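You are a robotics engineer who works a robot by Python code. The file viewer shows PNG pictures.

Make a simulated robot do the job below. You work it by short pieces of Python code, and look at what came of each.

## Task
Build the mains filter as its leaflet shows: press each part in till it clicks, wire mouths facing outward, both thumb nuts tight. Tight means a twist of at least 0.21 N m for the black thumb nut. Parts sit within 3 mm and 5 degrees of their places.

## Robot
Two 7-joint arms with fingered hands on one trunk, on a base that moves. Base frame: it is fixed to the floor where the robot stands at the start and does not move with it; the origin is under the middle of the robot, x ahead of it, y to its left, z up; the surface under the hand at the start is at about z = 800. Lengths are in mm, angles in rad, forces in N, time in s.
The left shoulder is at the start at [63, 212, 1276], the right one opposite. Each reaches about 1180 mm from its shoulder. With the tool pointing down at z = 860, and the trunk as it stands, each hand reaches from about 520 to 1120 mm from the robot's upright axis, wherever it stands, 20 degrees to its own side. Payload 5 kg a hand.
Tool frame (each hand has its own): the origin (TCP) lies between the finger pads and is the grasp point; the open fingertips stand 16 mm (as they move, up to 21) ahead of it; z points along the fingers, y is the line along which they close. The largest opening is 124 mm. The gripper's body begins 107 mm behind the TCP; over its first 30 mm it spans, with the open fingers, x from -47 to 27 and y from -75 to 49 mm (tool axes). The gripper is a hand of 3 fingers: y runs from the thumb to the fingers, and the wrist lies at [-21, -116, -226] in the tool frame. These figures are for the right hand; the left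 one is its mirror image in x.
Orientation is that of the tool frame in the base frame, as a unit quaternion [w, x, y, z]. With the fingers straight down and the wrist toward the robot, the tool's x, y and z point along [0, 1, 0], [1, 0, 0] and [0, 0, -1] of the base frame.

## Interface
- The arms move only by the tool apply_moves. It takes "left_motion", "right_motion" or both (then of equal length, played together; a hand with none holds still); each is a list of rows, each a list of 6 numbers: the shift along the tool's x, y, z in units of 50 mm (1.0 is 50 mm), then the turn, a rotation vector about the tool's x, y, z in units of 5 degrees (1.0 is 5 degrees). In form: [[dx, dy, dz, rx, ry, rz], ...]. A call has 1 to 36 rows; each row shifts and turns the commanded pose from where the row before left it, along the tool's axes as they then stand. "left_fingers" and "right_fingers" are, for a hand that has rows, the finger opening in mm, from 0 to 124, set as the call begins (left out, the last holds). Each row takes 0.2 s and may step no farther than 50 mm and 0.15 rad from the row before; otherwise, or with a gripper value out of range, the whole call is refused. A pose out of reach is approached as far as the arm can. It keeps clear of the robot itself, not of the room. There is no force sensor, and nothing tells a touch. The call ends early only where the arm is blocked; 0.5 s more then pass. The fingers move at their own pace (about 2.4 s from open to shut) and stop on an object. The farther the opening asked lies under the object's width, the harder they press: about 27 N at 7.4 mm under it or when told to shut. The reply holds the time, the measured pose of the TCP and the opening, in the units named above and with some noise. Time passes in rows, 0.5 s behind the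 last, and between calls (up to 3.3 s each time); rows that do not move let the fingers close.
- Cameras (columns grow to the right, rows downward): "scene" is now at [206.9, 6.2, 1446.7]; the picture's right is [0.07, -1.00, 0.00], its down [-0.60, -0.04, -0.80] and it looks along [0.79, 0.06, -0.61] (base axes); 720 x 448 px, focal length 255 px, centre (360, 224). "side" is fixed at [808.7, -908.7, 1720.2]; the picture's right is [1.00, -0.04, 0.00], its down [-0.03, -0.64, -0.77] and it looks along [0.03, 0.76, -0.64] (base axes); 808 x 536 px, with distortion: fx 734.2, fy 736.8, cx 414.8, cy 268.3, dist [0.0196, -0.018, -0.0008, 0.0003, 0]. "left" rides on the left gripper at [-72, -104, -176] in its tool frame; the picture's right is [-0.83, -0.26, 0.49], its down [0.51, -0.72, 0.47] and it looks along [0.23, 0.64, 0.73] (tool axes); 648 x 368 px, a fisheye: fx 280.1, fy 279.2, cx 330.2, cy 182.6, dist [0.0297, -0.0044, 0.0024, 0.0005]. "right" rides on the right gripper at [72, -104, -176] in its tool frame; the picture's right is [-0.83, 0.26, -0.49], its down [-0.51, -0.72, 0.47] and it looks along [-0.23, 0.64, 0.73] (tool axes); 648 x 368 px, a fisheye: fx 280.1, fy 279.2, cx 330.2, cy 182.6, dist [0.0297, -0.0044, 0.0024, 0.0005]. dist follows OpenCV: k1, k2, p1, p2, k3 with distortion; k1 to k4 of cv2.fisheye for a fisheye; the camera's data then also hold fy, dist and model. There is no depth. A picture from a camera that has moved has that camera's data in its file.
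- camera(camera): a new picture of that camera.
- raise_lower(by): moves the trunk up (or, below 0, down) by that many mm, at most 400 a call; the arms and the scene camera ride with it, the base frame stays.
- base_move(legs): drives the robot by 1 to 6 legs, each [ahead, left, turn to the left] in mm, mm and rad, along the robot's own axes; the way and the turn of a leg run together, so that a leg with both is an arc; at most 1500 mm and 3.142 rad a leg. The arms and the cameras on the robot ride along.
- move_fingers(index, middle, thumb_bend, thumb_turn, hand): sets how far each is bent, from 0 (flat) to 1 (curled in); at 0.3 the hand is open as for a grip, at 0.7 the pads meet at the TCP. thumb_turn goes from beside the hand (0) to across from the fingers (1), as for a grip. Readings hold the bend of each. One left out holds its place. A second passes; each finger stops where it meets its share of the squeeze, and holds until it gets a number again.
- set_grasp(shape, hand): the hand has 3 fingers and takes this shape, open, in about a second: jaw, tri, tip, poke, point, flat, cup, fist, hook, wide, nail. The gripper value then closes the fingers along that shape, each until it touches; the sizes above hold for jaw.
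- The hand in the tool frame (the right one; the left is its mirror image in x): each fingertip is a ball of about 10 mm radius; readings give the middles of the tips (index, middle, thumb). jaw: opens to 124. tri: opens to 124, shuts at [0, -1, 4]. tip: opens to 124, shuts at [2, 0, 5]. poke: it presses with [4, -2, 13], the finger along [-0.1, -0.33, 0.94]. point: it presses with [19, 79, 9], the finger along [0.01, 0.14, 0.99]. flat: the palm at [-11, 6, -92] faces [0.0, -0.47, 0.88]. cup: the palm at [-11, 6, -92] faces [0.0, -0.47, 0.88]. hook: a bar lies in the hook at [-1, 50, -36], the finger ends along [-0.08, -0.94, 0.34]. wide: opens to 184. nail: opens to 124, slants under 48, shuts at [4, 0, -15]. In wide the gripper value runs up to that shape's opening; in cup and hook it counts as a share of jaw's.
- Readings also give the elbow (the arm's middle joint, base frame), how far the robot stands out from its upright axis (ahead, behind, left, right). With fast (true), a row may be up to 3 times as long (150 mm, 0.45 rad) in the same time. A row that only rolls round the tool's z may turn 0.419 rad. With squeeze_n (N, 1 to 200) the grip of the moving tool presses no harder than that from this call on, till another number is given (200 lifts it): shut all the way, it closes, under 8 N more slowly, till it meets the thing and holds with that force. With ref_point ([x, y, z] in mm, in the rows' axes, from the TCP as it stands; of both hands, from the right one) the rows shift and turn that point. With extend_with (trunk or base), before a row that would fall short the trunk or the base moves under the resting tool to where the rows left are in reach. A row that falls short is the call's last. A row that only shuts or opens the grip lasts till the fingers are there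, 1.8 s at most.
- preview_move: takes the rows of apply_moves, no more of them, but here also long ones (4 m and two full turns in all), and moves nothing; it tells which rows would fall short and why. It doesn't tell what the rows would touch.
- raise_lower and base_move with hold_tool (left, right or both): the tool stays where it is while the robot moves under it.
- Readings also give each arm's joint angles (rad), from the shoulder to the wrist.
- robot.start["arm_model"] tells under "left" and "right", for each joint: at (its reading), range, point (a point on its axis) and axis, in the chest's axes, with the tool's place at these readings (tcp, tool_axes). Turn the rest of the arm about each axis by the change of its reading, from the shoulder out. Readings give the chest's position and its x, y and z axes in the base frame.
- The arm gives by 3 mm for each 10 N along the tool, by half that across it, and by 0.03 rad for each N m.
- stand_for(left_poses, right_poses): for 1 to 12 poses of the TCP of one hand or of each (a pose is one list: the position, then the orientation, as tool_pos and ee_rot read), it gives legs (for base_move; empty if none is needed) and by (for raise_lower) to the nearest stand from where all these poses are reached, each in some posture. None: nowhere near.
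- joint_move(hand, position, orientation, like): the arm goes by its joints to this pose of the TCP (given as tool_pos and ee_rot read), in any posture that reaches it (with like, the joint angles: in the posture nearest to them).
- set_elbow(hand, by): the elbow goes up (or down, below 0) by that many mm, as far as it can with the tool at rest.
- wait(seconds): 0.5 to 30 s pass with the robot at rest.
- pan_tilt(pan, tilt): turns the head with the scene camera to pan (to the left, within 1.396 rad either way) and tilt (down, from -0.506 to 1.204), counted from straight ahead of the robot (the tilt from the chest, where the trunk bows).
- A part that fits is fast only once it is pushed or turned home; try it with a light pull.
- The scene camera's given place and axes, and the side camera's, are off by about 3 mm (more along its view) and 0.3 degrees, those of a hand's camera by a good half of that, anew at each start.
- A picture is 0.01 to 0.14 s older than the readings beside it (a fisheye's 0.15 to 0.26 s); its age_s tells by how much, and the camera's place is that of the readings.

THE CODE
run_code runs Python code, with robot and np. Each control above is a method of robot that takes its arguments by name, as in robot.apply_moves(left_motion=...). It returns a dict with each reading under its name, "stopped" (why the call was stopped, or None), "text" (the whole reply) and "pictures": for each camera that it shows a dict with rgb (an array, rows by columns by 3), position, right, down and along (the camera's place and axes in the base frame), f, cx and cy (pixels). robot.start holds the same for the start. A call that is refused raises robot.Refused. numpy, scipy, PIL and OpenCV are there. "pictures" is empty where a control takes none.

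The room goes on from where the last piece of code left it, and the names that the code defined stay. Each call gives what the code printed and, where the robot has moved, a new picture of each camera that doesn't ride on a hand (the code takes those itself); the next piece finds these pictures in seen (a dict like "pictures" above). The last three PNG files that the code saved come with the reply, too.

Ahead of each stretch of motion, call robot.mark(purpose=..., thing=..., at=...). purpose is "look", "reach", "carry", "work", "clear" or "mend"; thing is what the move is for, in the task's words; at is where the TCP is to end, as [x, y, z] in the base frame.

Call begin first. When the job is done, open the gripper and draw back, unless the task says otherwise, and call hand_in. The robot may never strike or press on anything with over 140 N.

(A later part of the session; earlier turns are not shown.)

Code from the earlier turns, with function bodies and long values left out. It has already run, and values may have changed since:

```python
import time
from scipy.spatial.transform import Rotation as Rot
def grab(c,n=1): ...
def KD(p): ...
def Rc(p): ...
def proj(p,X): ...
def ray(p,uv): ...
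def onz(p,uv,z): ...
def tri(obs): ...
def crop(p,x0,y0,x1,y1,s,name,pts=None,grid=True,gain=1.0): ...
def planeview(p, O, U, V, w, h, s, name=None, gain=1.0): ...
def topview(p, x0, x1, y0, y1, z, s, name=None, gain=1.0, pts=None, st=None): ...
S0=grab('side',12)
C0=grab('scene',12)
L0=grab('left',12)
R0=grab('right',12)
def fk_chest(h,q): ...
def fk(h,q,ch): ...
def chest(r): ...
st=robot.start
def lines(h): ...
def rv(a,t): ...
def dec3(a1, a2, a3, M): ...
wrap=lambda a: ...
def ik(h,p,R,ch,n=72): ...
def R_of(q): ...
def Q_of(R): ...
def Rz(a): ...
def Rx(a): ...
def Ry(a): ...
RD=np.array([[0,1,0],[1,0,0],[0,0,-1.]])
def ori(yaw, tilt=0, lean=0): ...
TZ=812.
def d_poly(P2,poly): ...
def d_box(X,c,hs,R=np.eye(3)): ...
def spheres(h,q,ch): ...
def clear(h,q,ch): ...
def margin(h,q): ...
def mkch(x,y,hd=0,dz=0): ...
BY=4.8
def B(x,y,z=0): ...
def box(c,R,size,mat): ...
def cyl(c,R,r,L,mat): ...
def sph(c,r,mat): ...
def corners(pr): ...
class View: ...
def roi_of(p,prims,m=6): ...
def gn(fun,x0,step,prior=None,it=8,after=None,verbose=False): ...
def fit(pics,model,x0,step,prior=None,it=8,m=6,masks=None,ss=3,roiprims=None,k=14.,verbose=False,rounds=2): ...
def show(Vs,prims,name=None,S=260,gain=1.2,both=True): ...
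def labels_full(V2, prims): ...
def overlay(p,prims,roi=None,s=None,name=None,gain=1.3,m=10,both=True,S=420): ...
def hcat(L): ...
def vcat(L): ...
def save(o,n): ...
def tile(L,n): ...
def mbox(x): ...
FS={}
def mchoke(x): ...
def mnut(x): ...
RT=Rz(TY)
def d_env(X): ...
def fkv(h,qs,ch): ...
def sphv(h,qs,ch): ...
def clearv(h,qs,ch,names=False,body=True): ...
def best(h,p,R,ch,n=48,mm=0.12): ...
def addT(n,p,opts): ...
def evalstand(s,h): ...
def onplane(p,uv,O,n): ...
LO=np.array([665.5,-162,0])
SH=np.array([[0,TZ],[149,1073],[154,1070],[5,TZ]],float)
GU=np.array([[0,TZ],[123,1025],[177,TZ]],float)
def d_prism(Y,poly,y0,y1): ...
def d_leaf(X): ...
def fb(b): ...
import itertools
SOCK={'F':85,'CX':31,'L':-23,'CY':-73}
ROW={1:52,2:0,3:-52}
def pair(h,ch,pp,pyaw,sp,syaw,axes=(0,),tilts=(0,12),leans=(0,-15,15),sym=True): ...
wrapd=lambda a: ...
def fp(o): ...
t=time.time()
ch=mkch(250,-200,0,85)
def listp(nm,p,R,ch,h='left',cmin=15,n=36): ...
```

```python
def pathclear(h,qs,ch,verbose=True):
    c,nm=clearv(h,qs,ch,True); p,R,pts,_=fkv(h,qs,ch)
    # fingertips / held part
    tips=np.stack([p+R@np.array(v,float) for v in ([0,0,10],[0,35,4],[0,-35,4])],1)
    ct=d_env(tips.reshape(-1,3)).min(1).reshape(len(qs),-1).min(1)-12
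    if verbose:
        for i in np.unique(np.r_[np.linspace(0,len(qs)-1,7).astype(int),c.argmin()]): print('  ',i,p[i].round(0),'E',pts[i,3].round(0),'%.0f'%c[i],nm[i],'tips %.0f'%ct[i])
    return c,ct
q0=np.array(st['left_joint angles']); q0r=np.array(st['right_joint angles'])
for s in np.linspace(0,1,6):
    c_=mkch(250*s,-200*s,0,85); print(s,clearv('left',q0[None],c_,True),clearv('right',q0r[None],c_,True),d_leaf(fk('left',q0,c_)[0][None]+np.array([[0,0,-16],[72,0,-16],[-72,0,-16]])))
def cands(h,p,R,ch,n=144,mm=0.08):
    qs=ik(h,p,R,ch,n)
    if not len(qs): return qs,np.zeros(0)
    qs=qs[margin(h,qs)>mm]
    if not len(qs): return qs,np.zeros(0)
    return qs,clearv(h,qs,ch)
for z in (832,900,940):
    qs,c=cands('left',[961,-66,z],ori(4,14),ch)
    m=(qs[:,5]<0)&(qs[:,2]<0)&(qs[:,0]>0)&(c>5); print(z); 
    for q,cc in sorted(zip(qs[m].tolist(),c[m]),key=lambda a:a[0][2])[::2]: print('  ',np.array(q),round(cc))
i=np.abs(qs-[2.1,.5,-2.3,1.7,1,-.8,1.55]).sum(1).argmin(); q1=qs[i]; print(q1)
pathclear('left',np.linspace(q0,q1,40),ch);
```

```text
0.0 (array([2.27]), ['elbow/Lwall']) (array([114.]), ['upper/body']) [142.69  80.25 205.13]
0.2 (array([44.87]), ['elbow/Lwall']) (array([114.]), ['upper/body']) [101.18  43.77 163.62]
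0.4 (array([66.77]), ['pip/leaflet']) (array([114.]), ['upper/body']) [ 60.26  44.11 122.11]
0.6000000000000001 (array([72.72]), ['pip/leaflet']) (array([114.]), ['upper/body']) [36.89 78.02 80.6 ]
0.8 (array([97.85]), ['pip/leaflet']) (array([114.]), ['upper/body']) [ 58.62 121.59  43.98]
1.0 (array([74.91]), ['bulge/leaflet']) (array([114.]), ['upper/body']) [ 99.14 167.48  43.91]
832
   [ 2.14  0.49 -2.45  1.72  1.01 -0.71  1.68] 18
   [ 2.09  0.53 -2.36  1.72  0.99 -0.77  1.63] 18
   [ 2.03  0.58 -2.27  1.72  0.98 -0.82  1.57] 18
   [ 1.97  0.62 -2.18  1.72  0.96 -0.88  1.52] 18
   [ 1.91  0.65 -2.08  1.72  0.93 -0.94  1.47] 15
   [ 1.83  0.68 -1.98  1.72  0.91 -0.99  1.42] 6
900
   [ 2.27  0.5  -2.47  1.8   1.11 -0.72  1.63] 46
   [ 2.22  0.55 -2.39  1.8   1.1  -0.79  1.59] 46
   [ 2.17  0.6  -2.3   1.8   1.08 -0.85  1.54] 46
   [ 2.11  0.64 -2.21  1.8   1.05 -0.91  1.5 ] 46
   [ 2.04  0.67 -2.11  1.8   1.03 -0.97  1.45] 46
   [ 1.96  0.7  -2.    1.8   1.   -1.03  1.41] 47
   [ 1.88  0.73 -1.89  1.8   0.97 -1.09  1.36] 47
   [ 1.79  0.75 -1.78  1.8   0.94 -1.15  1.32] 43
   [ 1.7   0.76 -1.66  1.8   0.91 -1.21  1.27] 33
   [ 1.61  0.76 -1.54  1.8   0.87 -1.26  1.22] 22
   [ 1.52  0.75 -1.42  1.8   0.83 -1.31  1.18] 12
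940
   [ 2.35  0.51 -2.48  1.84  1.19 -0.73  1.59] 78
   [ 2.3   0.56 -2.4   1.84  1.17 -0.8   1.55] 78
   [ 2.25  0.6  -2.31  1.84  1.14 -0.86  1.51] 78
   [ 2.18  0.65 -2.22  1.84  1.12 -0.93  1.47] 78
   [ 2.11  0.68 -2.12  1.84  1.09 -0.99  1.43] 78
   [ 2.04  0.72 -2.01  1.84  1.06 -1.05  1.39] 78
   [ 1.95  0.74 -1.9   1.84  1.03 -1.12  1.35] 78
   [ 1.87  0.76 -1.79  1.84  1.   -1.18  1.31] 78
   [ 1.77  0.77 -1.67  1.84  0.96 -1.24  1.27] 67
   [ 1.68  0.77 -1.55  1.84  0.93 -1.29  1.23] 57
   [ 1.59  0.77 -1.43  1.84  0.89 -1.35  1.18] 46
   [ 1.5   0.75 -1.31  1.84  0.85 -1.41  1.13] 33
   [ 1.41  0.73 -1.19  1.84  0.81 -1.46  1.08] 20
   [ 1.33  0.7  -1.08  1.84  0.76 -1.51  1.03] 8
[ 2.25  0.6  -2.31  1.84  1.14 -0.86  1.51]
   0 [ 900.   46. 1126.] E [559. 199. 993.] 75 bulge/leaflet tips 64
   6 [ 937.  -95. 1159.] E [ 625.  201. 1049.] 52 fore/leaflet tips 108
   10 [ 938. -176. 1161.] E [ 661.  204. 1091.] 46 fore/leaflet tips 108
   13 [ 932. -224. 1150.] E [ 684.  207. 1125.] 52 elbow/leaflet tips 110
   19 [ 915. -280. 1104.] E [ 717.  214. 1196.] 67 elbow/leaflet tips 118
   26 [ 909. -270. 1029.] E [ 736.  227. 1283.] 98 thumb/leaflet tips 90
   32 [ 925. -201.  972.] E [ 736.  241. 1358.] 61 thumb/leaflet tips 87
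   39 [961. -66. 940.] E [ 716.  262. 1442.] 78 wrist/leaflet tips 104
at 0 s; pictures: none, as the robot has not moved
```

```python
LOG=[]
def rec(r,tag=''):
    global cur
    cur={k:v for k,v in r.items() if k!='pictures'}; cur['tag']=tag; LOG.append(cur); return r
def brief(h='left'):
    q=np.array(cur[h+'_joint angles']); c,nm=clearv(h,q[None],chest(cur),True)
    print('t',cur['clock'],'stop',cur['stopped'],'|',h,cur[h+'_tool_pos'],'gap',cur[h+'_finger_gap'],'q',q,'E',cur[h+'_elbow'],'clr %.0f'%c[0],nm[0],'chest',cur['chest position'])
robot.mark(purpose='reach',thing='fuse',at=[961,-66,940])
r=rec(robot.raise_lower(by=85)); print(r['text'])
if r['left_tool_pos'][2]>1115 and r['stopped'] is None:
    r=rec(robot.base_move(legs=[[250,-200,0]])); print(r['text'])
```

```text
clock: 1.6
left_tool_pos: [650.9, 245.4, 1128.1]
left_ee_rot: [0.001, 0.707, 0.707, 0.002]
left_finger_gap: 123.6
left_shape: jaw
left_bend: [0.3, 0.3, 0.3, 0.97]
left_fingertips: [[-8.6, 71.4, 3.8], [16.1, 72.2, 5.0], [0.5, -71.7, 2.1]]
left_joint angles: [0.733, 0.445, -0.175, 2.1, 0.443, -1.895, 0.379]
left_elbow: [276.6, 410.3, 1021.8]
right_tool_pos: [628.7, -239.3, 1127.6]
right_ee_rot: [0.002, 0.707, 0.707, 0.0]
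right_finger_gap: 123.6
right_shape: jaw
right_bend: [0.3, 0.3, 0.3, 0.97]
right_fingertips: [[9.1, 71.3, 4.3], [-16.1, 72.9, 5.8], [-0.4, -72.2, 1.6]]
right_joint angles: [1.155, 1.016, -0.911, 2.157, -2.286, 1.491, -2.183]
right_elbow: [255.6, -600.2, 1236.5]
trunk travel left (down, up): [-552.0, 11.0]
robot x, y, heading: [-2.0, -0.4, 0.002]
stands out: [746.0, 260.0, 497.0, 695.0]
chest position: [-3.5, 0.0, 1372.0]
chest axes: [[0.9859, 0.0, -0.1675], [0.0, 1.0, 0.0002], [0.1675, -0.0002, 0.9859]]
head pan, tilt: [0.07, 0.651]
clock: 4.7
left_tool_pos: [900.8, 48.1, 1126.2]
left_ee_rot: [0.0, 0.706, 0.708, 0.001]
left_finger_gap: 123.6
left_shape: jaw
left_bend: [0.3, 0.3, 0.3, 0.97]
left_fingertips: [[-8.6, 71.4, 3.8], [16.1, 72.2, 5.0], [0.5, -71.7, 2.1]]
left_joint angles: [0.731, 0.445, -0.175, 2.098, 0.443, -1.895, 0.379]
left_elbow: [526.4, 213.3, 1018.5]
right_tool_pos: [881.6, -437.3, 1125.7]
right_ee_rot: [0.001, 0.706, 0.708, -0.001]
right_finger_gap: 123.6
right_shape: jaw
right_bend: [0.3, 0.3, 0.3, 0.97]
right_fingertips: [[9.1, 71.3, 4.3], [-16.1, 72.9, 5.8], [-0.4, -72.2, 1.6]]
right_joint angles: [1.154, 1.016, -0.911, 2.157, -2.286, 1.491, -2.183]
right_elbow: [513.7, -801.6, 1234.6]
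trunk travel left (down, up): [-552.0, 12.0]
robot x, y, heading: [254.1, -198.3, 0.003]
stands out: [744.0, 260.0, 497.0, 695.0]
chest position: [247.4, -198.6, 1372.1]
chest axes: [[0.9859, 0.0025, -0.1671], [-0.0026, 1.0, -0.0001], [0.1671, 0.0005, 0.9859]]
head pan, tilt: [0.07, 0.651]
at 5 s; pictures: scene, side
```

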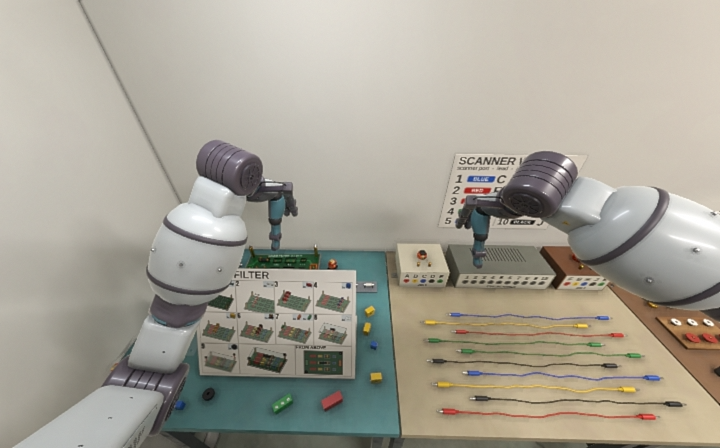

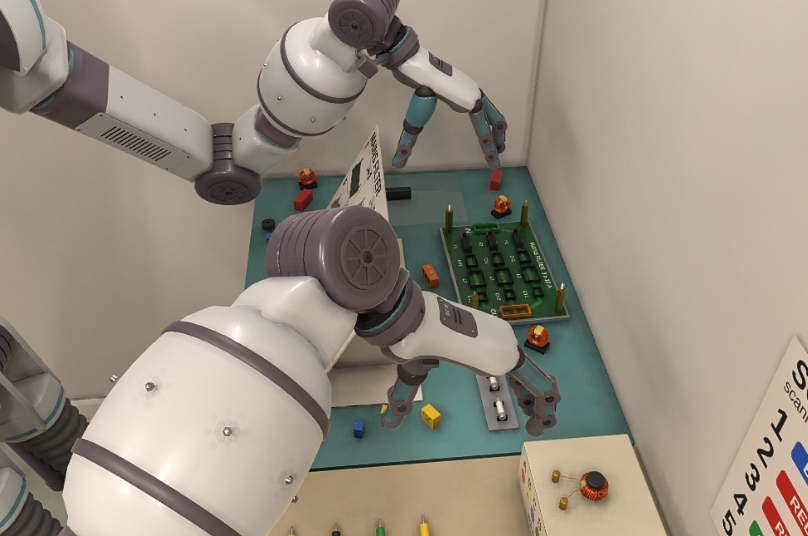

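```python
def snap(c,n=5):
    acc=None; pos=[];ax=[]
    for i in range(n):
        r=robot.camera(camera=c); p=r['pictures'][c]; a=p['rgb'].astype(np.float32); acc=a if acc is None else acc+a
        pos.append(p['position']); ax.append([p['right'],p['down'],p['along']])
    p=dict(p); p['f32']=acc/n; p['rgb']=np.clip(acc/n+.5,0,255).astype(np.uint8); p['cam']=c; p['st']=cur
    p['spread']=np.std(pos,0); p['position']=np.mean(pos,0); p['right'],p['down'],p['along']=np.mean(ax,0)
    return p
for p,c in [(S0,'side'),(C0,'scene'),(L0,'left'),(R0,'right')]: p['cam']=c; p['st']={k:v for k,v in st.items() if k!='pictures'}
L1=snap('left',6); R1=snap('right',6); C1=snap('scene',4)
print(L1['spread'],L1['position'],L0['position'])
print(robot.camera(camera='left').keys())
Rt=R_of(cur['left_ee_rot']); print(Rt.T@(L1['position']-cur['left_tool_pos']), (Rc(L1)@Rt).round(4))
Rt=R_of(st['left_ee_rot']); print(Rt.T@(L0['position']-st['left_tool_pos']), (Rc(L0)@Rt).round(4))
crop(L1,0,0,648,368,2.4,'a.png',gain=1.3); crop(R1,0,0,648,368,2.4,'b.png',gain=1.1);
```

```text
[0. 0. 0.] [ 796.7  -25.4 1301.7] [ 544.2  173.8 1217.1]
dict_keys(['stopped', 'text', 'taken', 'pictures'])
[ -72.96 -104.06 -175.75] [[-0.83 -0.26  0.49]
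 [ 0.51 -0.72  0.47]
 [ 0.23  0.64  0.73]]
[ -71.8 -103.6 -175.6] [[-0.83 -0.26  0.49]
 [ 0.51 -0.72  0.47]
 [ 0.23  0.64  0.73]]
at 5 s; pictures: a.png, b.png
```

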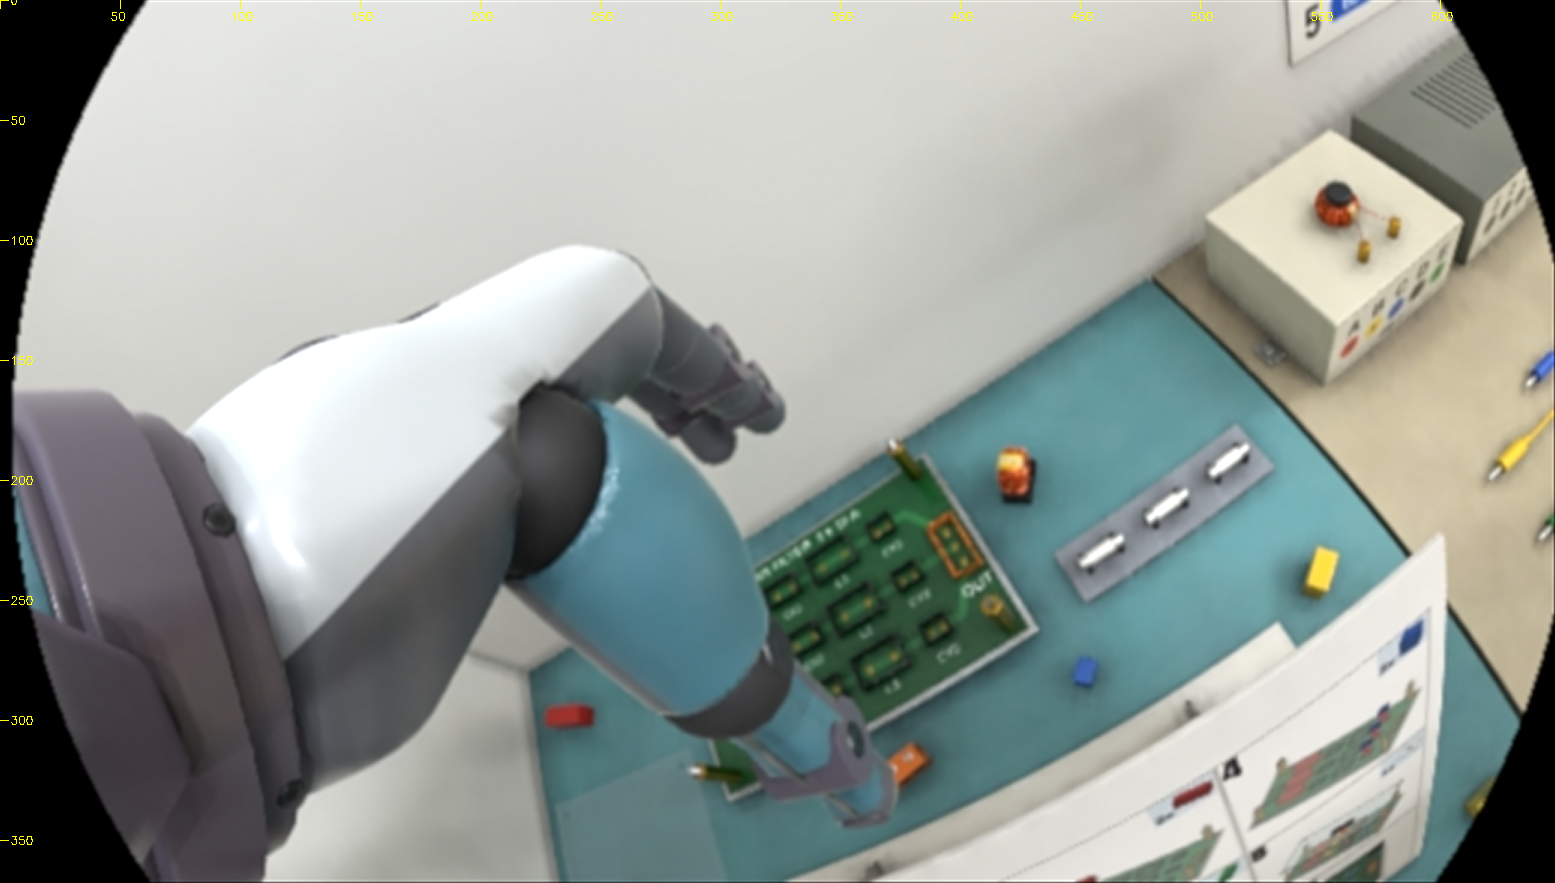

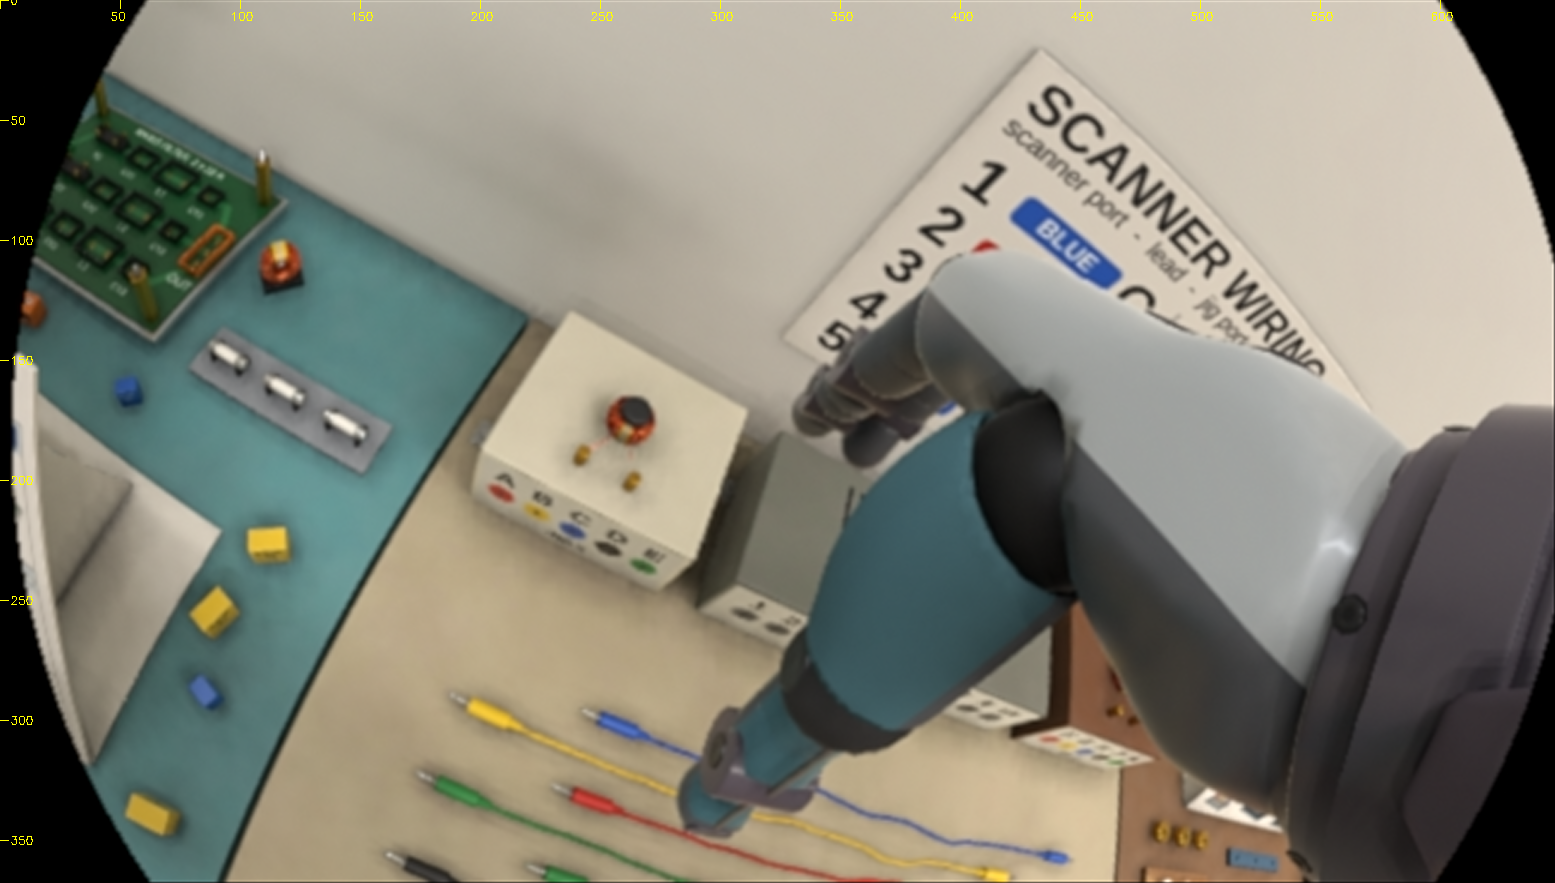

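```python
MCAM={}
for h,p in [('left',L0),('right',R0)]:
    MCAM[h]=(RD.T@(p['position']-np.array(st[h+'_tool_pos'])),Rc(p)@RD); print(MCAM[h][0]); print(np.array2string(MCAM[h][1],precision=4))
def toolpose(p):
    t,M=MCAM[p['cam']]; R=Rc(p).T@M; return p['position']-R@t,R
def ypl(R):
    # yaw, tilt, lean of ori()
    e=Rot.from_matrix(R@RD.T).as_euler('ZYX',degrees=True); return np.array([e[0],e[1],-e[2]])
print(ypl(ori(20,14,-10)))
print(toolpose(L1)[0],ypl(toolpose(L1)[1]),fk('left',cur['left_joint angles'],chest(cur))[0])
ch=chest(cur)
for p,R in [(cur['left_tool_pos'],ori(0,0)),([961,-66,1090],ori(4,0))]:
    qs,c=cands('left',p,R,ch,48,0.0); m=(qs[:,5]<0)&(qs[:,2]<0)&(qs[:,0]>0); E=fkv('left',qs,ch)[2][:,3]; nm=np.array(clearv('left',qs,ch,True)[1]); print(p)
    for i in sorted(np.where(m)[0],key=lambda i:-qs[i,2]): print('  ',qs[i],round(c[i]),nm[i],E[i].round(0))
```

```text
[ -71.8 -103.6 -175.6]
[[-0.8307 -0.2603  0.4922]
 [ 0.506  -0.7216  0.4725]
 [ 0.2322  0.6416  0.7311]]
[  71.5 -104.4 -175.5]
[[-0.8305  0.2607 -0.4923]
 [-0.5066 -0.7209  0.473 ]
 [-0.2316  0.6422  0.7307]]
[ 20.  14. -10.]
[ 900.36   47.2  1126.46] [ 0.15 -0.08 -0.17] [ 900.76   49.14 1125.23]
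[900.8, 48.1, 1126.2]
   [ 0.71  0.26 -0.04  2.1   0.28 -1.97  0.18] 81 bulge/leaflet [536. 135. 991.]
   [ 0.72  0.37 -0.12  2.1   0.38 -1.93  0.3 ] 86 bulge/leaflet [ 532.  182. 1006.]
   [ 0.74  0.48 -0.2   2.1   0.47 -1.88  0.41] 94 bulge/leaflet [ 527.  226. 1027.]
   [ 0.77  0.58 -0.29  2.1   0.56 -1.82  0.52] 104 bulge/leaflet [ 524.  268. 1054.]
   [ 0.81  0.68 -0.38  2.1   0.64 -1.76  0.62] 110 elbow/Lwall [ 521.  306. 1086.]
   [ 0.88  0.78 -0.5   2.1   0.71 -1.68  0.71] 79 elbow/Lwall [ 518.  339. 1123.]
   [ 0.96  0.88 -0.64  2.1   0.78 -1.6   0.8 ] 53 elbow/Lwall [ 517.  368. 1164.]
   [ 1.08  0.96 -0.8   2.1   0.83 -1.52  0.88] 32 elbow/Lwall [ 515.  390. 1208.]
   [ 1.24  1.03 -1.01  2.1   0.89 -1.43  0.95] 18 elbow/Lwall [ 515.  407. 1254.]
   [ 1.44  1.07 -1.25  2.1   0.93 -1.34  1.03] 10 elbow/Lwall [ 516.  418. 1303.]
   [ 1.67  1.09 -1.52  2.1   0.97 -1.24  1.1 ] 8 elbow/Lwall [ 517.  422. 1352.]
   [ 1.9   1.08 -1.81  2.1   1.   -1.14  1.17] 8 elbow/Lwall [ 519.  420. 1402.]
   [ 2.11  1.04 -2.06  2.1   1.03 -1.04  1.24] 15 elbow/Lwall [ 521.  411. 1451.]
   [ 2.28  0.98 -2.28  2.1   1.05 -0.94  1.31] 27 elbow/Lwall [ 524.  396. 1498.]
   [ 2.41  0.9  -2.46  2.1   1.06 -0.84  1.38] 46 elbow/Lwall [ 528.  376. 1543.]
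[961, -66, 1090]
   [ 0.72 -0.18 -0.01  1.93 -0.23 -1.83 -0.02] 44 bulge/leaflet [546. -73. 988.]
   [ 0.73 -0.08 -0.09  1.93 -0.13 -1.85  0.1 ] 41 bulge/leaflet [551. -27. 984.]
   [ 0.74  0.02 -0.16  1.93 -0.03 -1.86  0.21] 39 bulge/leaflet [556.  19. 986.]
   [ 0.76  0.12 -0.25  1.93  0.07 -1.86  0.33] 40 bulge/leaflet [562.  65. 995.]
   [ 0.79  0.22 -0.33  1.93  0.17 -1.85  0.44] 43 bulge/leaflet [ 569.  109. 1008.]
   [ 0.83  0.32 -0.42  1.93  0.27 -1.82  0.55] 48 bulge/leaflet [ 575.  151. 1028.]
   [ 0.88  0.41 -0.52  1.93  0.37 -1.79  0.66] 56 bulge/leaflet [ 582.  189. 1053.]
   [ 0.95  0.5  -0.63  1.93  0.46 -1.74  0.77] 67 bulge/leaflet [ 589.  225. 1083.]
   [ 1.02  0.58 -0.75  1.93  0.54 -1.69  0.87] 80 bulge/leaflet [ 595.  256. 1117.]
   [ 1.12  0.65 -0.88  1.93  0.62 -1.63  0.96] 96 bulge/leaflet [ 602.  282. 1155.]
   [ 1.22  0.71 -1.03  1.93  0.69 -1.56  1.05] 113 bulge/leaflet [ 608.  303. 1196.]
   [ 1.35  0.76 -1.19  1.93  0.75 -1.49  1.13] 112 elbow/Lwall [ 614.  318. 1240.]
   [ 1.49  0.79 -1.37  1.93  0.81 -1.41  1.21] 105 elbow/Lwall [ 619.  328. 1285.]
   [ 1.63  0.8  -1.55  1.93  0.87 -1.33  1.29] 105 elbow/Lwall [ 624.  331. 1332.]
   [ 1.78  0.79 -1.74  1.93  0.91 -1.24  1.36] 105 elbow/Lwall [ 628.  329. 1378.]
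   [ 1.92  0.76 -1.92  1.93  0.96 -1.15  1.43] 111 elbow/Lwall [ 631.  320. 1424.]
   [ 2.05  0.72 -2.08  1.93  0.99 -1.06  1.5 ] 114 upper/body [ 633.  306. 1468.]
   [ 2.16  0.66 -2.24  1.93  1.03 -0.96  1.57] 114 upper/body [ 635.  286. 1510.]
   [ 2.26  0.59 -2.37  1.93  1.05 -0.87  1.64] 114 upper/body [ 636.  261. 1550.]
   [ 2.34  0.51 -2.49  1.93  1.07 -0.77  1.72] 114 upper/body [ 635.  230. 1585.]
at 5 s; pictures: none, as the robot has not moved
```

```python
from scipy.spatial.transform import Slerp
CMD={'left':toolpose(L1),'right':toolpose(R1)}
def rdist(A,B_): return np.linalg.norm(Rot.from_matrix(A.T@B_).as_rotvec())
def dense(start,wps,rad=30.):
    # polyline through poses, corners rounded; returns positions, rotations at ~1 mm spacing
    Ps=[np.array(start[0],float)]+[np.array(w[0],float) for w in wps]; Rs=[start[1]]+[w[1] for w in wps]
    L=[max(np.linalg.norm(Ps[i+1]-Ps[i]),rdist(Rs[i],Rs[i+1])*280,1e-3) for i in range(len(Ps)-1)]
    s=np.r_[0,np.cumsum(L)]; n=max(int(s[-1]*2),20); u=np.linspace(0,s[-1],n)
    Pp=np.stack([np.interp(u,s,np.array(Ps)[:,k]) for k in range(3)],1); Qq=Slerp(s,Rot.from_matrix(Rs))(u).as_quat()
    for i in range(1,n):
        if Qq[i]@Qq[i-1]<0: Qq[i]*=-1
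    X=np.c_[Pp,Qq]
    if len(Ps)>2 and rad>0:
        du=u[1]; Y=X.copy(); cs=np.r_[np.zeros((1,7)),np.cumsum(X,0)]
        for i in range(n):
            w=int(min(rad/du,i,n-1-i)); Y[i]=(cs[i+w+1]-cs[i-w])/(2*w+1)
        X=Y
    return X[:,:3],Rot.from_quat(X[:,3:])
def timing(Pp,Rr,v=40.,w=0.135,v0=12.,v1=8.,acc=12.,n=None):
    dl=np.linalg.norm(np.diff(Pp,axis=0),axis=1); da=(Rr[:-1].inv()*Rr[1:]).magnitude()
    ds=np.maximum(np.maximum(dl,da*v/w),1e-9); s=np.r_[0,np.cumsum(ds)]
    vv=np.minimum(v,np.minimum(np.sqrt(v0**2+2*acc*s),np.sqrt(v1**2+2*acc*(s[-1]-s))))
    t=np.r_[0,np.cumsum(ds/((vv[1:]+vv[:-1])/2))]; N=n or max(1,int(np.ceil(t[-1]-1e-6)))
    tt=np.linspace(0,t[-1],N+1)[1:]
    return np.stack([np.interp(tt,t,Pp[:,k]) for k in range(3)],1),Slerp(t,Rr)(np.clip(tt,0,t[-1])).as_matrix()
def torows(start,Pp,Rs):
    p,R=start; rows=[]
    for a,b in zip(Pp,Rs):
        rows.append([float(v) for v in np.r_[R.T@(a-p)/50,Rot.from_matrix(R.T@b).as_rotvec(degrees=True)/5]]); p,R=a,b
    return rows
def plan(h,wps,rad=30.,**kw):
    return timing(*dense(CMD[h],wps,rad),**kw)
def run(h,Pp,Rs,fingers=None,pad=0,**kw):
    rows=torows(CMD[h],Pp,Rs)+[[0.]*6]*pad
    for i in range(0,len(rows),36):
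        a={h+'_motion':rows[i:i+36]}
        if fingers is not None and i==0: a[h+'_fingers']=float(fingers)
        r=rec(robot.apply_moves(**a,**kw),'rows')
        if r['stopped']: print('STOPPED',r['text']); break
    CMD[h]=(np.array(Pp[-1]),np.array(Rs[-1])); cur['cmd']=CMD[h]; return r
def go(wps,h='left',fingers=None,pad=0,rad=30.,sq=None,**kw):
    Pp,Rs=plan(h,wps,rad,**kw); return run(h,Pp,Rs,fingers,pad,**({} if sq is None else {'squeeze_n':sq}))
r=rec(robot.set_grasp(shape='tip',hand='left')); print(r['left_bend'],r['left_fingertips'],r['left_finger_gap'])
PL,RL=plan('left',[([950,-66,1105],ori(4,0))],n=10); PR,RR=plan('right',[([790,-710,1030],ori(0,0))],n=10)
r=rec(robot.apply_moves(left_motion=torows(CMD['left'],PL,RL),right_motion=torows(CMD['right'],PR,RR),left_fingers=60))
CMD={'left':(PL[-1],RL[-1]),'right':(PR[-1],RR[-1])}
print(r['text']); brief()
```

```text
[0.31, 0.92, 0.3, 0.97] [[-0.6, 70.9, 3.2], [12.6, -4.1, -55.2], [0.5, -71.7, 2.1]] 116.0
clock: 8.1
left_tool_pos: [949.2, -65.2, 1104.7]
left_ee_rot: [-0.002, 0.684, 0.73, -0.002]
left_finger_gap: 60.3
left_shape: tip
left_bend: [0.5, 0.93, 0.5, 1.0]
left_fingertips: [[0.5, 39.4, 5.9], [13.4, -3.5, -56.9], [0.1, -41.5, 4.6]]
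left_joint angles: [0.824, 0.284, -0.374, 1.963, 0.248, -1.874, 0.506]
left_elbow: [575.2, 136.8, 1021.0]
right_tool_pos: [789.5, -710.7, 1029.1]
right_ee_rot: [0.0, 0.706, 0.708, 0.0]
right_finger_gap: 123.6
right_shape: jaw
right_bend: [0.3, 0.3, 0.3, 0.97]
right_fingertips: [[9.1, 71.3, 4.3], [-16.1, 72.9, 5.8], [-0.4, -72.2, 1.6]]
right_joint angles: [0.806, 1.646, -0.942, 2.077, -2.089, 0.728, -2.438]
right_elbow: [280.6, -888.3, 1387.4]
left joints allow a turn about the tool's z of: [3.84, -0.349]
right joints allow a turn about the tool's z of: [5.76, -0.175]
trunk travel left (down, up): [-552.0, 12.0]
robot x, y, heading: [254.1, -198.3, 0.005]
stands out: [766.0, 260.0, 415.0, 770.0]
chest position: [247.9, -198.9, 1372.0]
chest axes: [[0.9859, 0.0027, -0.1676], [-0.0027, 1.0, 0.0002], [0.1676, 0.0003, 0.9859]]
head pan, tilt: [0.07, 0.651]
t 8.1 stop None | left [949.2, -65.2, 1104.7] gap 60.3 q [ 0.82  0.28 -0.37  1.96  0.25 -1.87  0.51] E [575.2, 136.8, 1021.0] clr 56 bulge/leaflet chest [247.9, -198.9, 1372.0]
at 8 s; pictures: scene, side
```

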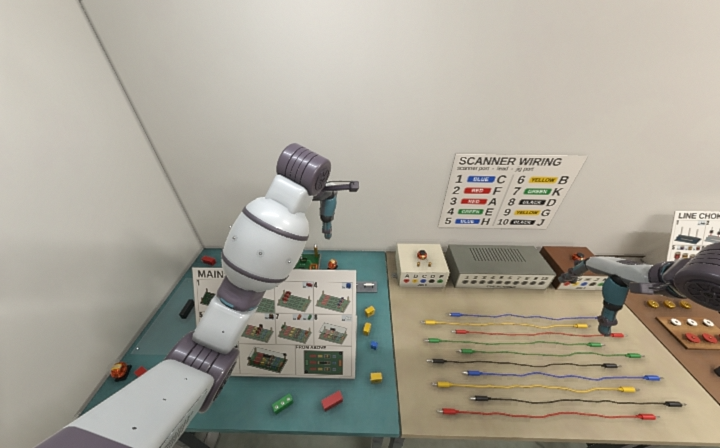

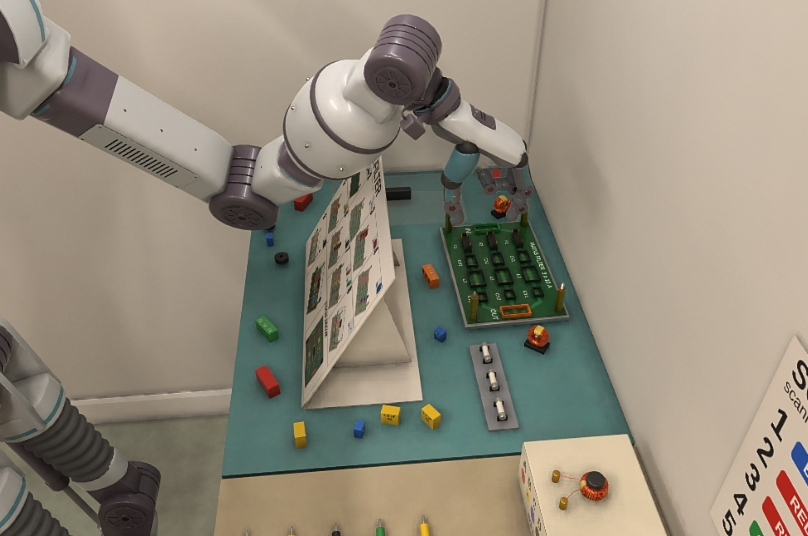

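```python
def jac(h,q,ch):
    p,R,pts,axs=fkv(h,q[None],ch); p=p[0];R=R[0];pts=pts[0];axs=axs[0]
    return p,R,np.r_[np.cross(axs,p-pts).T/1000,axs.T]
def track(h,q,ch,Pp,Rs,W=None,sub=3,null=None):
    q=np.array(q,float); out=[]; W=np.ones(7) if W is None else W
    for a,b in zip(Pp,Rs):
        for k in range(sub):
            p,R,J=jac(h,q,ch); e=np.r_[(a-p)/1000,Rot.from_matrix(b@R.T).as_rotvec()]
            Ji=(W[:,None]*J.T)@np.linalg.inv((J*W)@J.T+1e-6*np.eye(6)); dq=Ji@e
            if null is not None: dq+=(np.eye(7)-Ji@J)@null(q)
            q=q+dq
        out.append(q.copy())
    return np.array(out)
prev=LOG[-2]
for h,(a,b) in [('left',(PL,RL)),('right',(PR,RR))]:
    qs=track(h,prev[h+'_joint angles'],chest(prev),a,b); print(h,qs[-1],np.array(cur[h+'_joint angles']),fk(h,qs[-1],chest(cur))[2][3])
L2=snap('left',6); print(toolpose(L2)[0],ypl(toolpose(L2)[1]))
crop(L2,0,0,648,368,2.4,'a.png',gain=1.3);
```

```text
left [ 0.83  0.28 -0.38  1.97  0.24 -1.88  0.51] [ 0.82  0.28 -0.37  1.96  0.25 -1.87  0.51] [ 575.86  134.63 1022.35]
right [ 0.82  1.65 -0.96  2.08 -2.09  0.73 -2.44] [ 0.81  1.65 -0.94  2.08 -2.09  0.73 -2.44] [ 281.78 -889.76 1386.56]
[ 949.55  -65.35 1104.48] [ 3.54  0.26 -0.04]
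at 8 s; pictures: a.png
```

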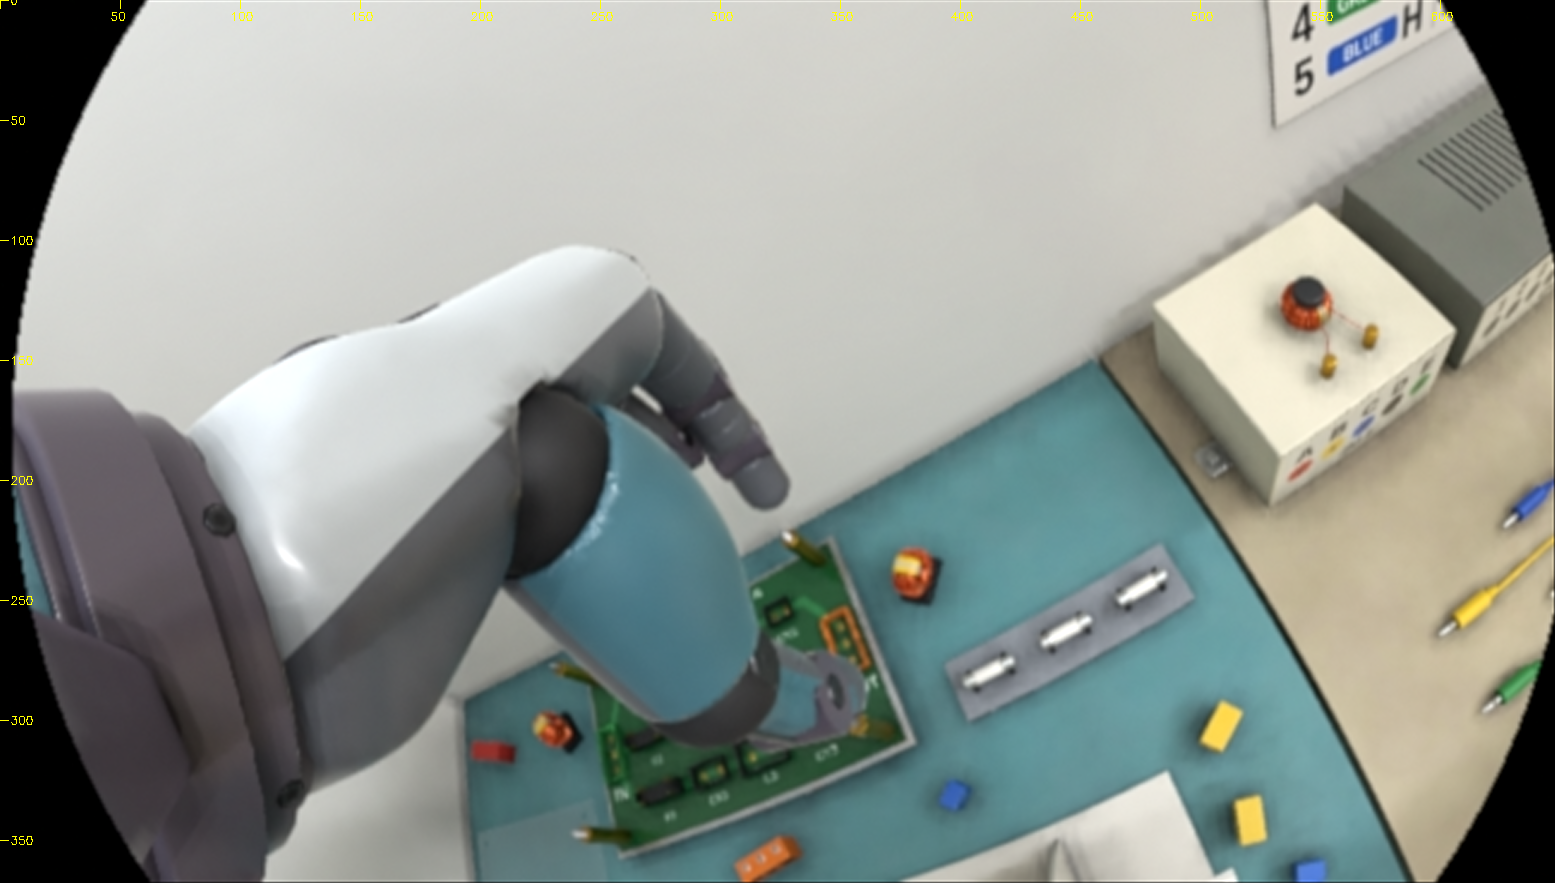

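```python
def sim(wps,h='left',q=None,start=None,rad=30.,verbose=True,ch=None,**kw):
    ch=ch or chest(cur); q=cur[h+'_joint angles'] if q is None else q
    Pp,Rs=timing(*dense(start or CMD[h],wps,rad),**kw); qs=track(h,q,ch,Pp,Rs)
    c,nm=clearv(h,qs,ch,True); mg=margin(h,qs); i=c.argmin(); j=mg.argmin()
    p,R,_,_=fkv(h,qs,ch); err=np.linalg.norm(p-Pp,axis=1).max()
    dq=np.abs(np.diff(np.r_[[q],qs],axis=0)).max()
    if verbose: print('rows %d minclr %.0f %s @%d %s | end clr %.0f %s | margin %.2f @%d | dq %.2f err %.1f | qend'%(len(qs),c[i],nm[i],i,Pp[i].round(0),c[-1],nm[-1],mg[j],j,dq,err),qs[-1])
    return qs,c,mg
qs,c=cands('left',*CMD['left'],chest(cur),72,0.0); m=np.where((qs[:,5]<0)&(qs[:,2]<-1.9)&(qs[:,0]>0))[0]
for i in sorted(m,key=lambda i:-qs[i,2]):
    print(qs[i],fk('left',qs[i],chest(cur))[2][3])
    a,_,_=sim([([961,-66,900],ori(4,14)),([961,-66,830],ori(4,14))],q=qs[i])
    b,_,_=sim([([961,-66,920],ori(4,14)),(B(-52,85,100),ori(BY,13)),(B(-52,85,15),ori(BY,13))],q=a[-1],start=([961,-66,830],ori(4,14)))
```

```text
[ 2.    0.76 -1.99  1.97  0.99 -1.13  1.46] [ 626.18  320.13 1450.87]
rows 9 minclr 11 bulge/leaflet @8 [961. -66. 830.] | end clr 11 bulge/leaflet | margin 0.49 @8 | dq 0.07 err 0.0 | qend [ 1.65  0.59 -2.08  1.57  1.01 -0.88  1.38]
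rows 14 minclr 18 neck/leaflet @13 [955. 230. 837.] | end clr 18 neck/leaflet | margin 0.42 @13 | dq 0.08 err 0.0 | qend [ 1.7   0.97 -2.15  1.49  1.21 -0.64  0.87]
[ 2.09  0.73 -2.09  1.97  1.01 -1.07  1.51] [ 626.96  309.63 1480.62]
rows 9 minclr 18 wrist/leaflet @8 [961. -66. 830.] | end clr 18 wrist/leaflet | margin 0.39 @8 | dq 0.07 err 0.0 | qend [ 1.71  0.55 -2.18  1.57  1.04 -0.82  1.42]
rows 14 minclr 20 wrist/leaflet @0 [961. -66. 846.] | end clr 22 neck/leaflet | margin 0.30 @13 | dq 0.08 err 0.0 | qend [ 1.77  0.94 -2.27  1.49  1.24 -0.59  0.91]
[ 2.16  0.69 -2.2   1.97  1.04 -1.01  1.55] [ 627.39  296.61 1509.35]
rows 9 minclr 18 wrist/leaflet @8 [961. -66. 830.] | end clr 18 wrist/leaflet | margin 0.30 @8 | dq 0.07 err 0.0 | qend [ 1.76  0.52 -2.27  1.57  1.07 -0.77  1.47]
rows 14 minclr 20 wrist/leaflet @0 [961. -66. 846.] | end clr 25 neck/leaflet | margin 0.18 @12 | dq 0.09 err 0.0 | qend [ 1.83  0.91 -2.38  1.49  1.27 -0.53  0.94]
[ 2.23  0.65 -2.29  1.97  1.05 -0.94  1.6 ] [ 627.45  281.15 1536.85]
rows 9 minclr 18 wrist/leaflet @8 [961. -66. 830.] | end clr 18 wrist/leaflet | margin 0.21 @8 | dq 0.07 err 0.0 | qend [ 1.81  0.48 -2.36  1.57  1.1  -0.71  1.51]
rows 14 minclr 20 wrist/leaflet @0 [961. -66. 846.] | end clr 27 wrist/leaflet | margin 0.07 @11 | dq 0.09 err 0.0 | qend [ 1.89  0.86 -2.49  1.49  1.29 -0.48  0.98]
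[ 2.3   0.6  -2.38  1.97  1.07 -0.88  1.65] [ 627.14  263.37 1562.92]
rows 9 minclr 18 wrist/leaflet @8 [961. -66. 830.] | end clr 18 wrist/leaflet | margin 0.13 @8 | dq 0.07 err 0.0 | qend [ 1.86  0.44 -2.43  1.57  1.12 -0.66  1.55]
rows 14 minclr 19 wrist/leaflet @0 [961. -66. 846.] | end clr 27 wrist/leaflet | margin -0.04 @10 | dq 0.10 err 0.0 | qend [ 1.94  0.82 -2.59  1.49  1.32 -0.42  1.01]
[ 2.35  0.55 -2.46  1.97  1.08 -0.81  1.69] [ 626.47  243.41 1587.34]
rows 9 minclr 18 wrist/leaflet @8 [961. -66. 830.] | end clr 18 wrist/leaflet | margin 0.06 @8 | dq 0.07 err 0.0 | qend [ 1.89  0.39 -2.51  1.57  1.14 -0.6   1.6 ]
rows 14 minclr 19 wrist/leaflet @0 [961. -66. 846.] | end clr 26 wrist/leaflet | margin -0.14 @10 | dq 0.10 err 0.0 | qend [ 1.98  0.77 -2.69  1.49  1.35 -0.36  1.05]
[ 2.4   0.49 -2.54  1.97  1.09 -0.74  1.74] [ 625.44  221.42 1609.95]
rows 9 minclr 18 wrist/leaflet @8 [961. -66. 830.] | end clr 18 wrist/leaflet | margin -0.02 @7 | dq 0.07 err 0.0 | qend [ 1.93  0.35 -2.58  1.57  1.16 -0.55  1.64]
rows 14 minclr 19 wrist/leaflet @0 [961. -66. 846.] | end clr 26 wrist/leaflet | margin -0.23 @10 | dq 0.11 err 0.0 | qend [ 2.01  0.71 -2.78  1.49  1.38 -0.29  1.09]
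at 8 s; pictures: none, as the robot has not moved
```

```python
r=rec(robot.set_elbow(hand='left',by=480)); brief()
qs,c,mg=sim([([961,-66,885],ori(4,15))])
if c.min()>25 and mg.min()>0.1:
    go([([961,-66,885],ori(4,15))],fingers=26); brief(); print(cur['left_fingertips'],cur['left_bend'])
    L3=snap('left',6); print(toolpose(L3)[0],ypl(toolpose(L3)[1]))
    crop(L3,0,0,648,368,2.4,'a.png',gain=1.3);
```

```text
Traceback (most recent call last):
  File "code24", line 2, in <module>
    r=rec(robot.set_elbow(hand='left',by=480)); brief()
          ~~~~~~~~~~~~~~~^^^^^^^^^^^^^^^^^^^^
Refused: 480 is not a number from -400 to 400
at 8 s; pictures: none, as the robot has not moved
```

```python
r=rec(robot.set_elbow(hand='left',by=400)); brief()
d=1500-cur['left_elbow'][2]
if 20<d<200: r=rec(robot.set_elbow(hand='left',by=float(d))); brief()
qs,c,mg=sim([([961,-66,885],ori(4,15))])
if c.min()>25 and mg.min()>0.1:
    go([([961,-66,885],ori(4,15))],fingers=26); brief(); print(cur['left_fingertips'],cur['left_bend'])
    L3=snap('left',6); print(toolpose(L3)[0],ypl(toolpose(L3)[1]))
    crop(L3,0,0,648,368,2.4,'a.png',gain=1.3);
```

```text
t 11.5 stop None | left [950.4, -65.4, 1106.3] gap 60.9 q [ 1.9   0.79 -1.86  1.96  0.96 -1.2   1.41] E [620.7, 327.7, 1419.2] clr 104 elbow/Lwall chest [246.3, -198.8, 1373.8]
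t 12.9 stop None | left [951.6, -64.7, 1103.6] gap 60.9 q [ 2.13  0.71 -2.16  1.96  1.03 -1.03  1.53] E [628.0, 299.3, 1499.7] clr 114 upper/body chest [246.7, -199.9, 1373.9]
rows 8 minclr 41 wrist/leaflet @7 [961. -66. 885.] | end clr 41 wrist/leaflet | margin 0.34 @7 | dq 0.06 err 0.0 | qend [ 1.82  0.56 -2.22  1.62  1.15 -0.83  1.39]
t 15.1 stop None | left [961.5, -63.5, 884.4] gap 23.8 q [ 1.79  0.58 -2.17  1.63  1.13 -0.87  1.37] E [682.3, 253.2, 1370.8] clr 41 wrist/leaflet chest [248.9, -198.2, 1371.4]
[[-2.3, 21.7, 5.7], [13.4, -3.5, -56.9], [-0.2, -24.0, 3.4]] [0.61, 0.93, 0.62, 1.0]
[960.89 -66.45 884.93] [ 4.   14.88 -0.12]
at 15 s; pictures: scene, side, a.png
```

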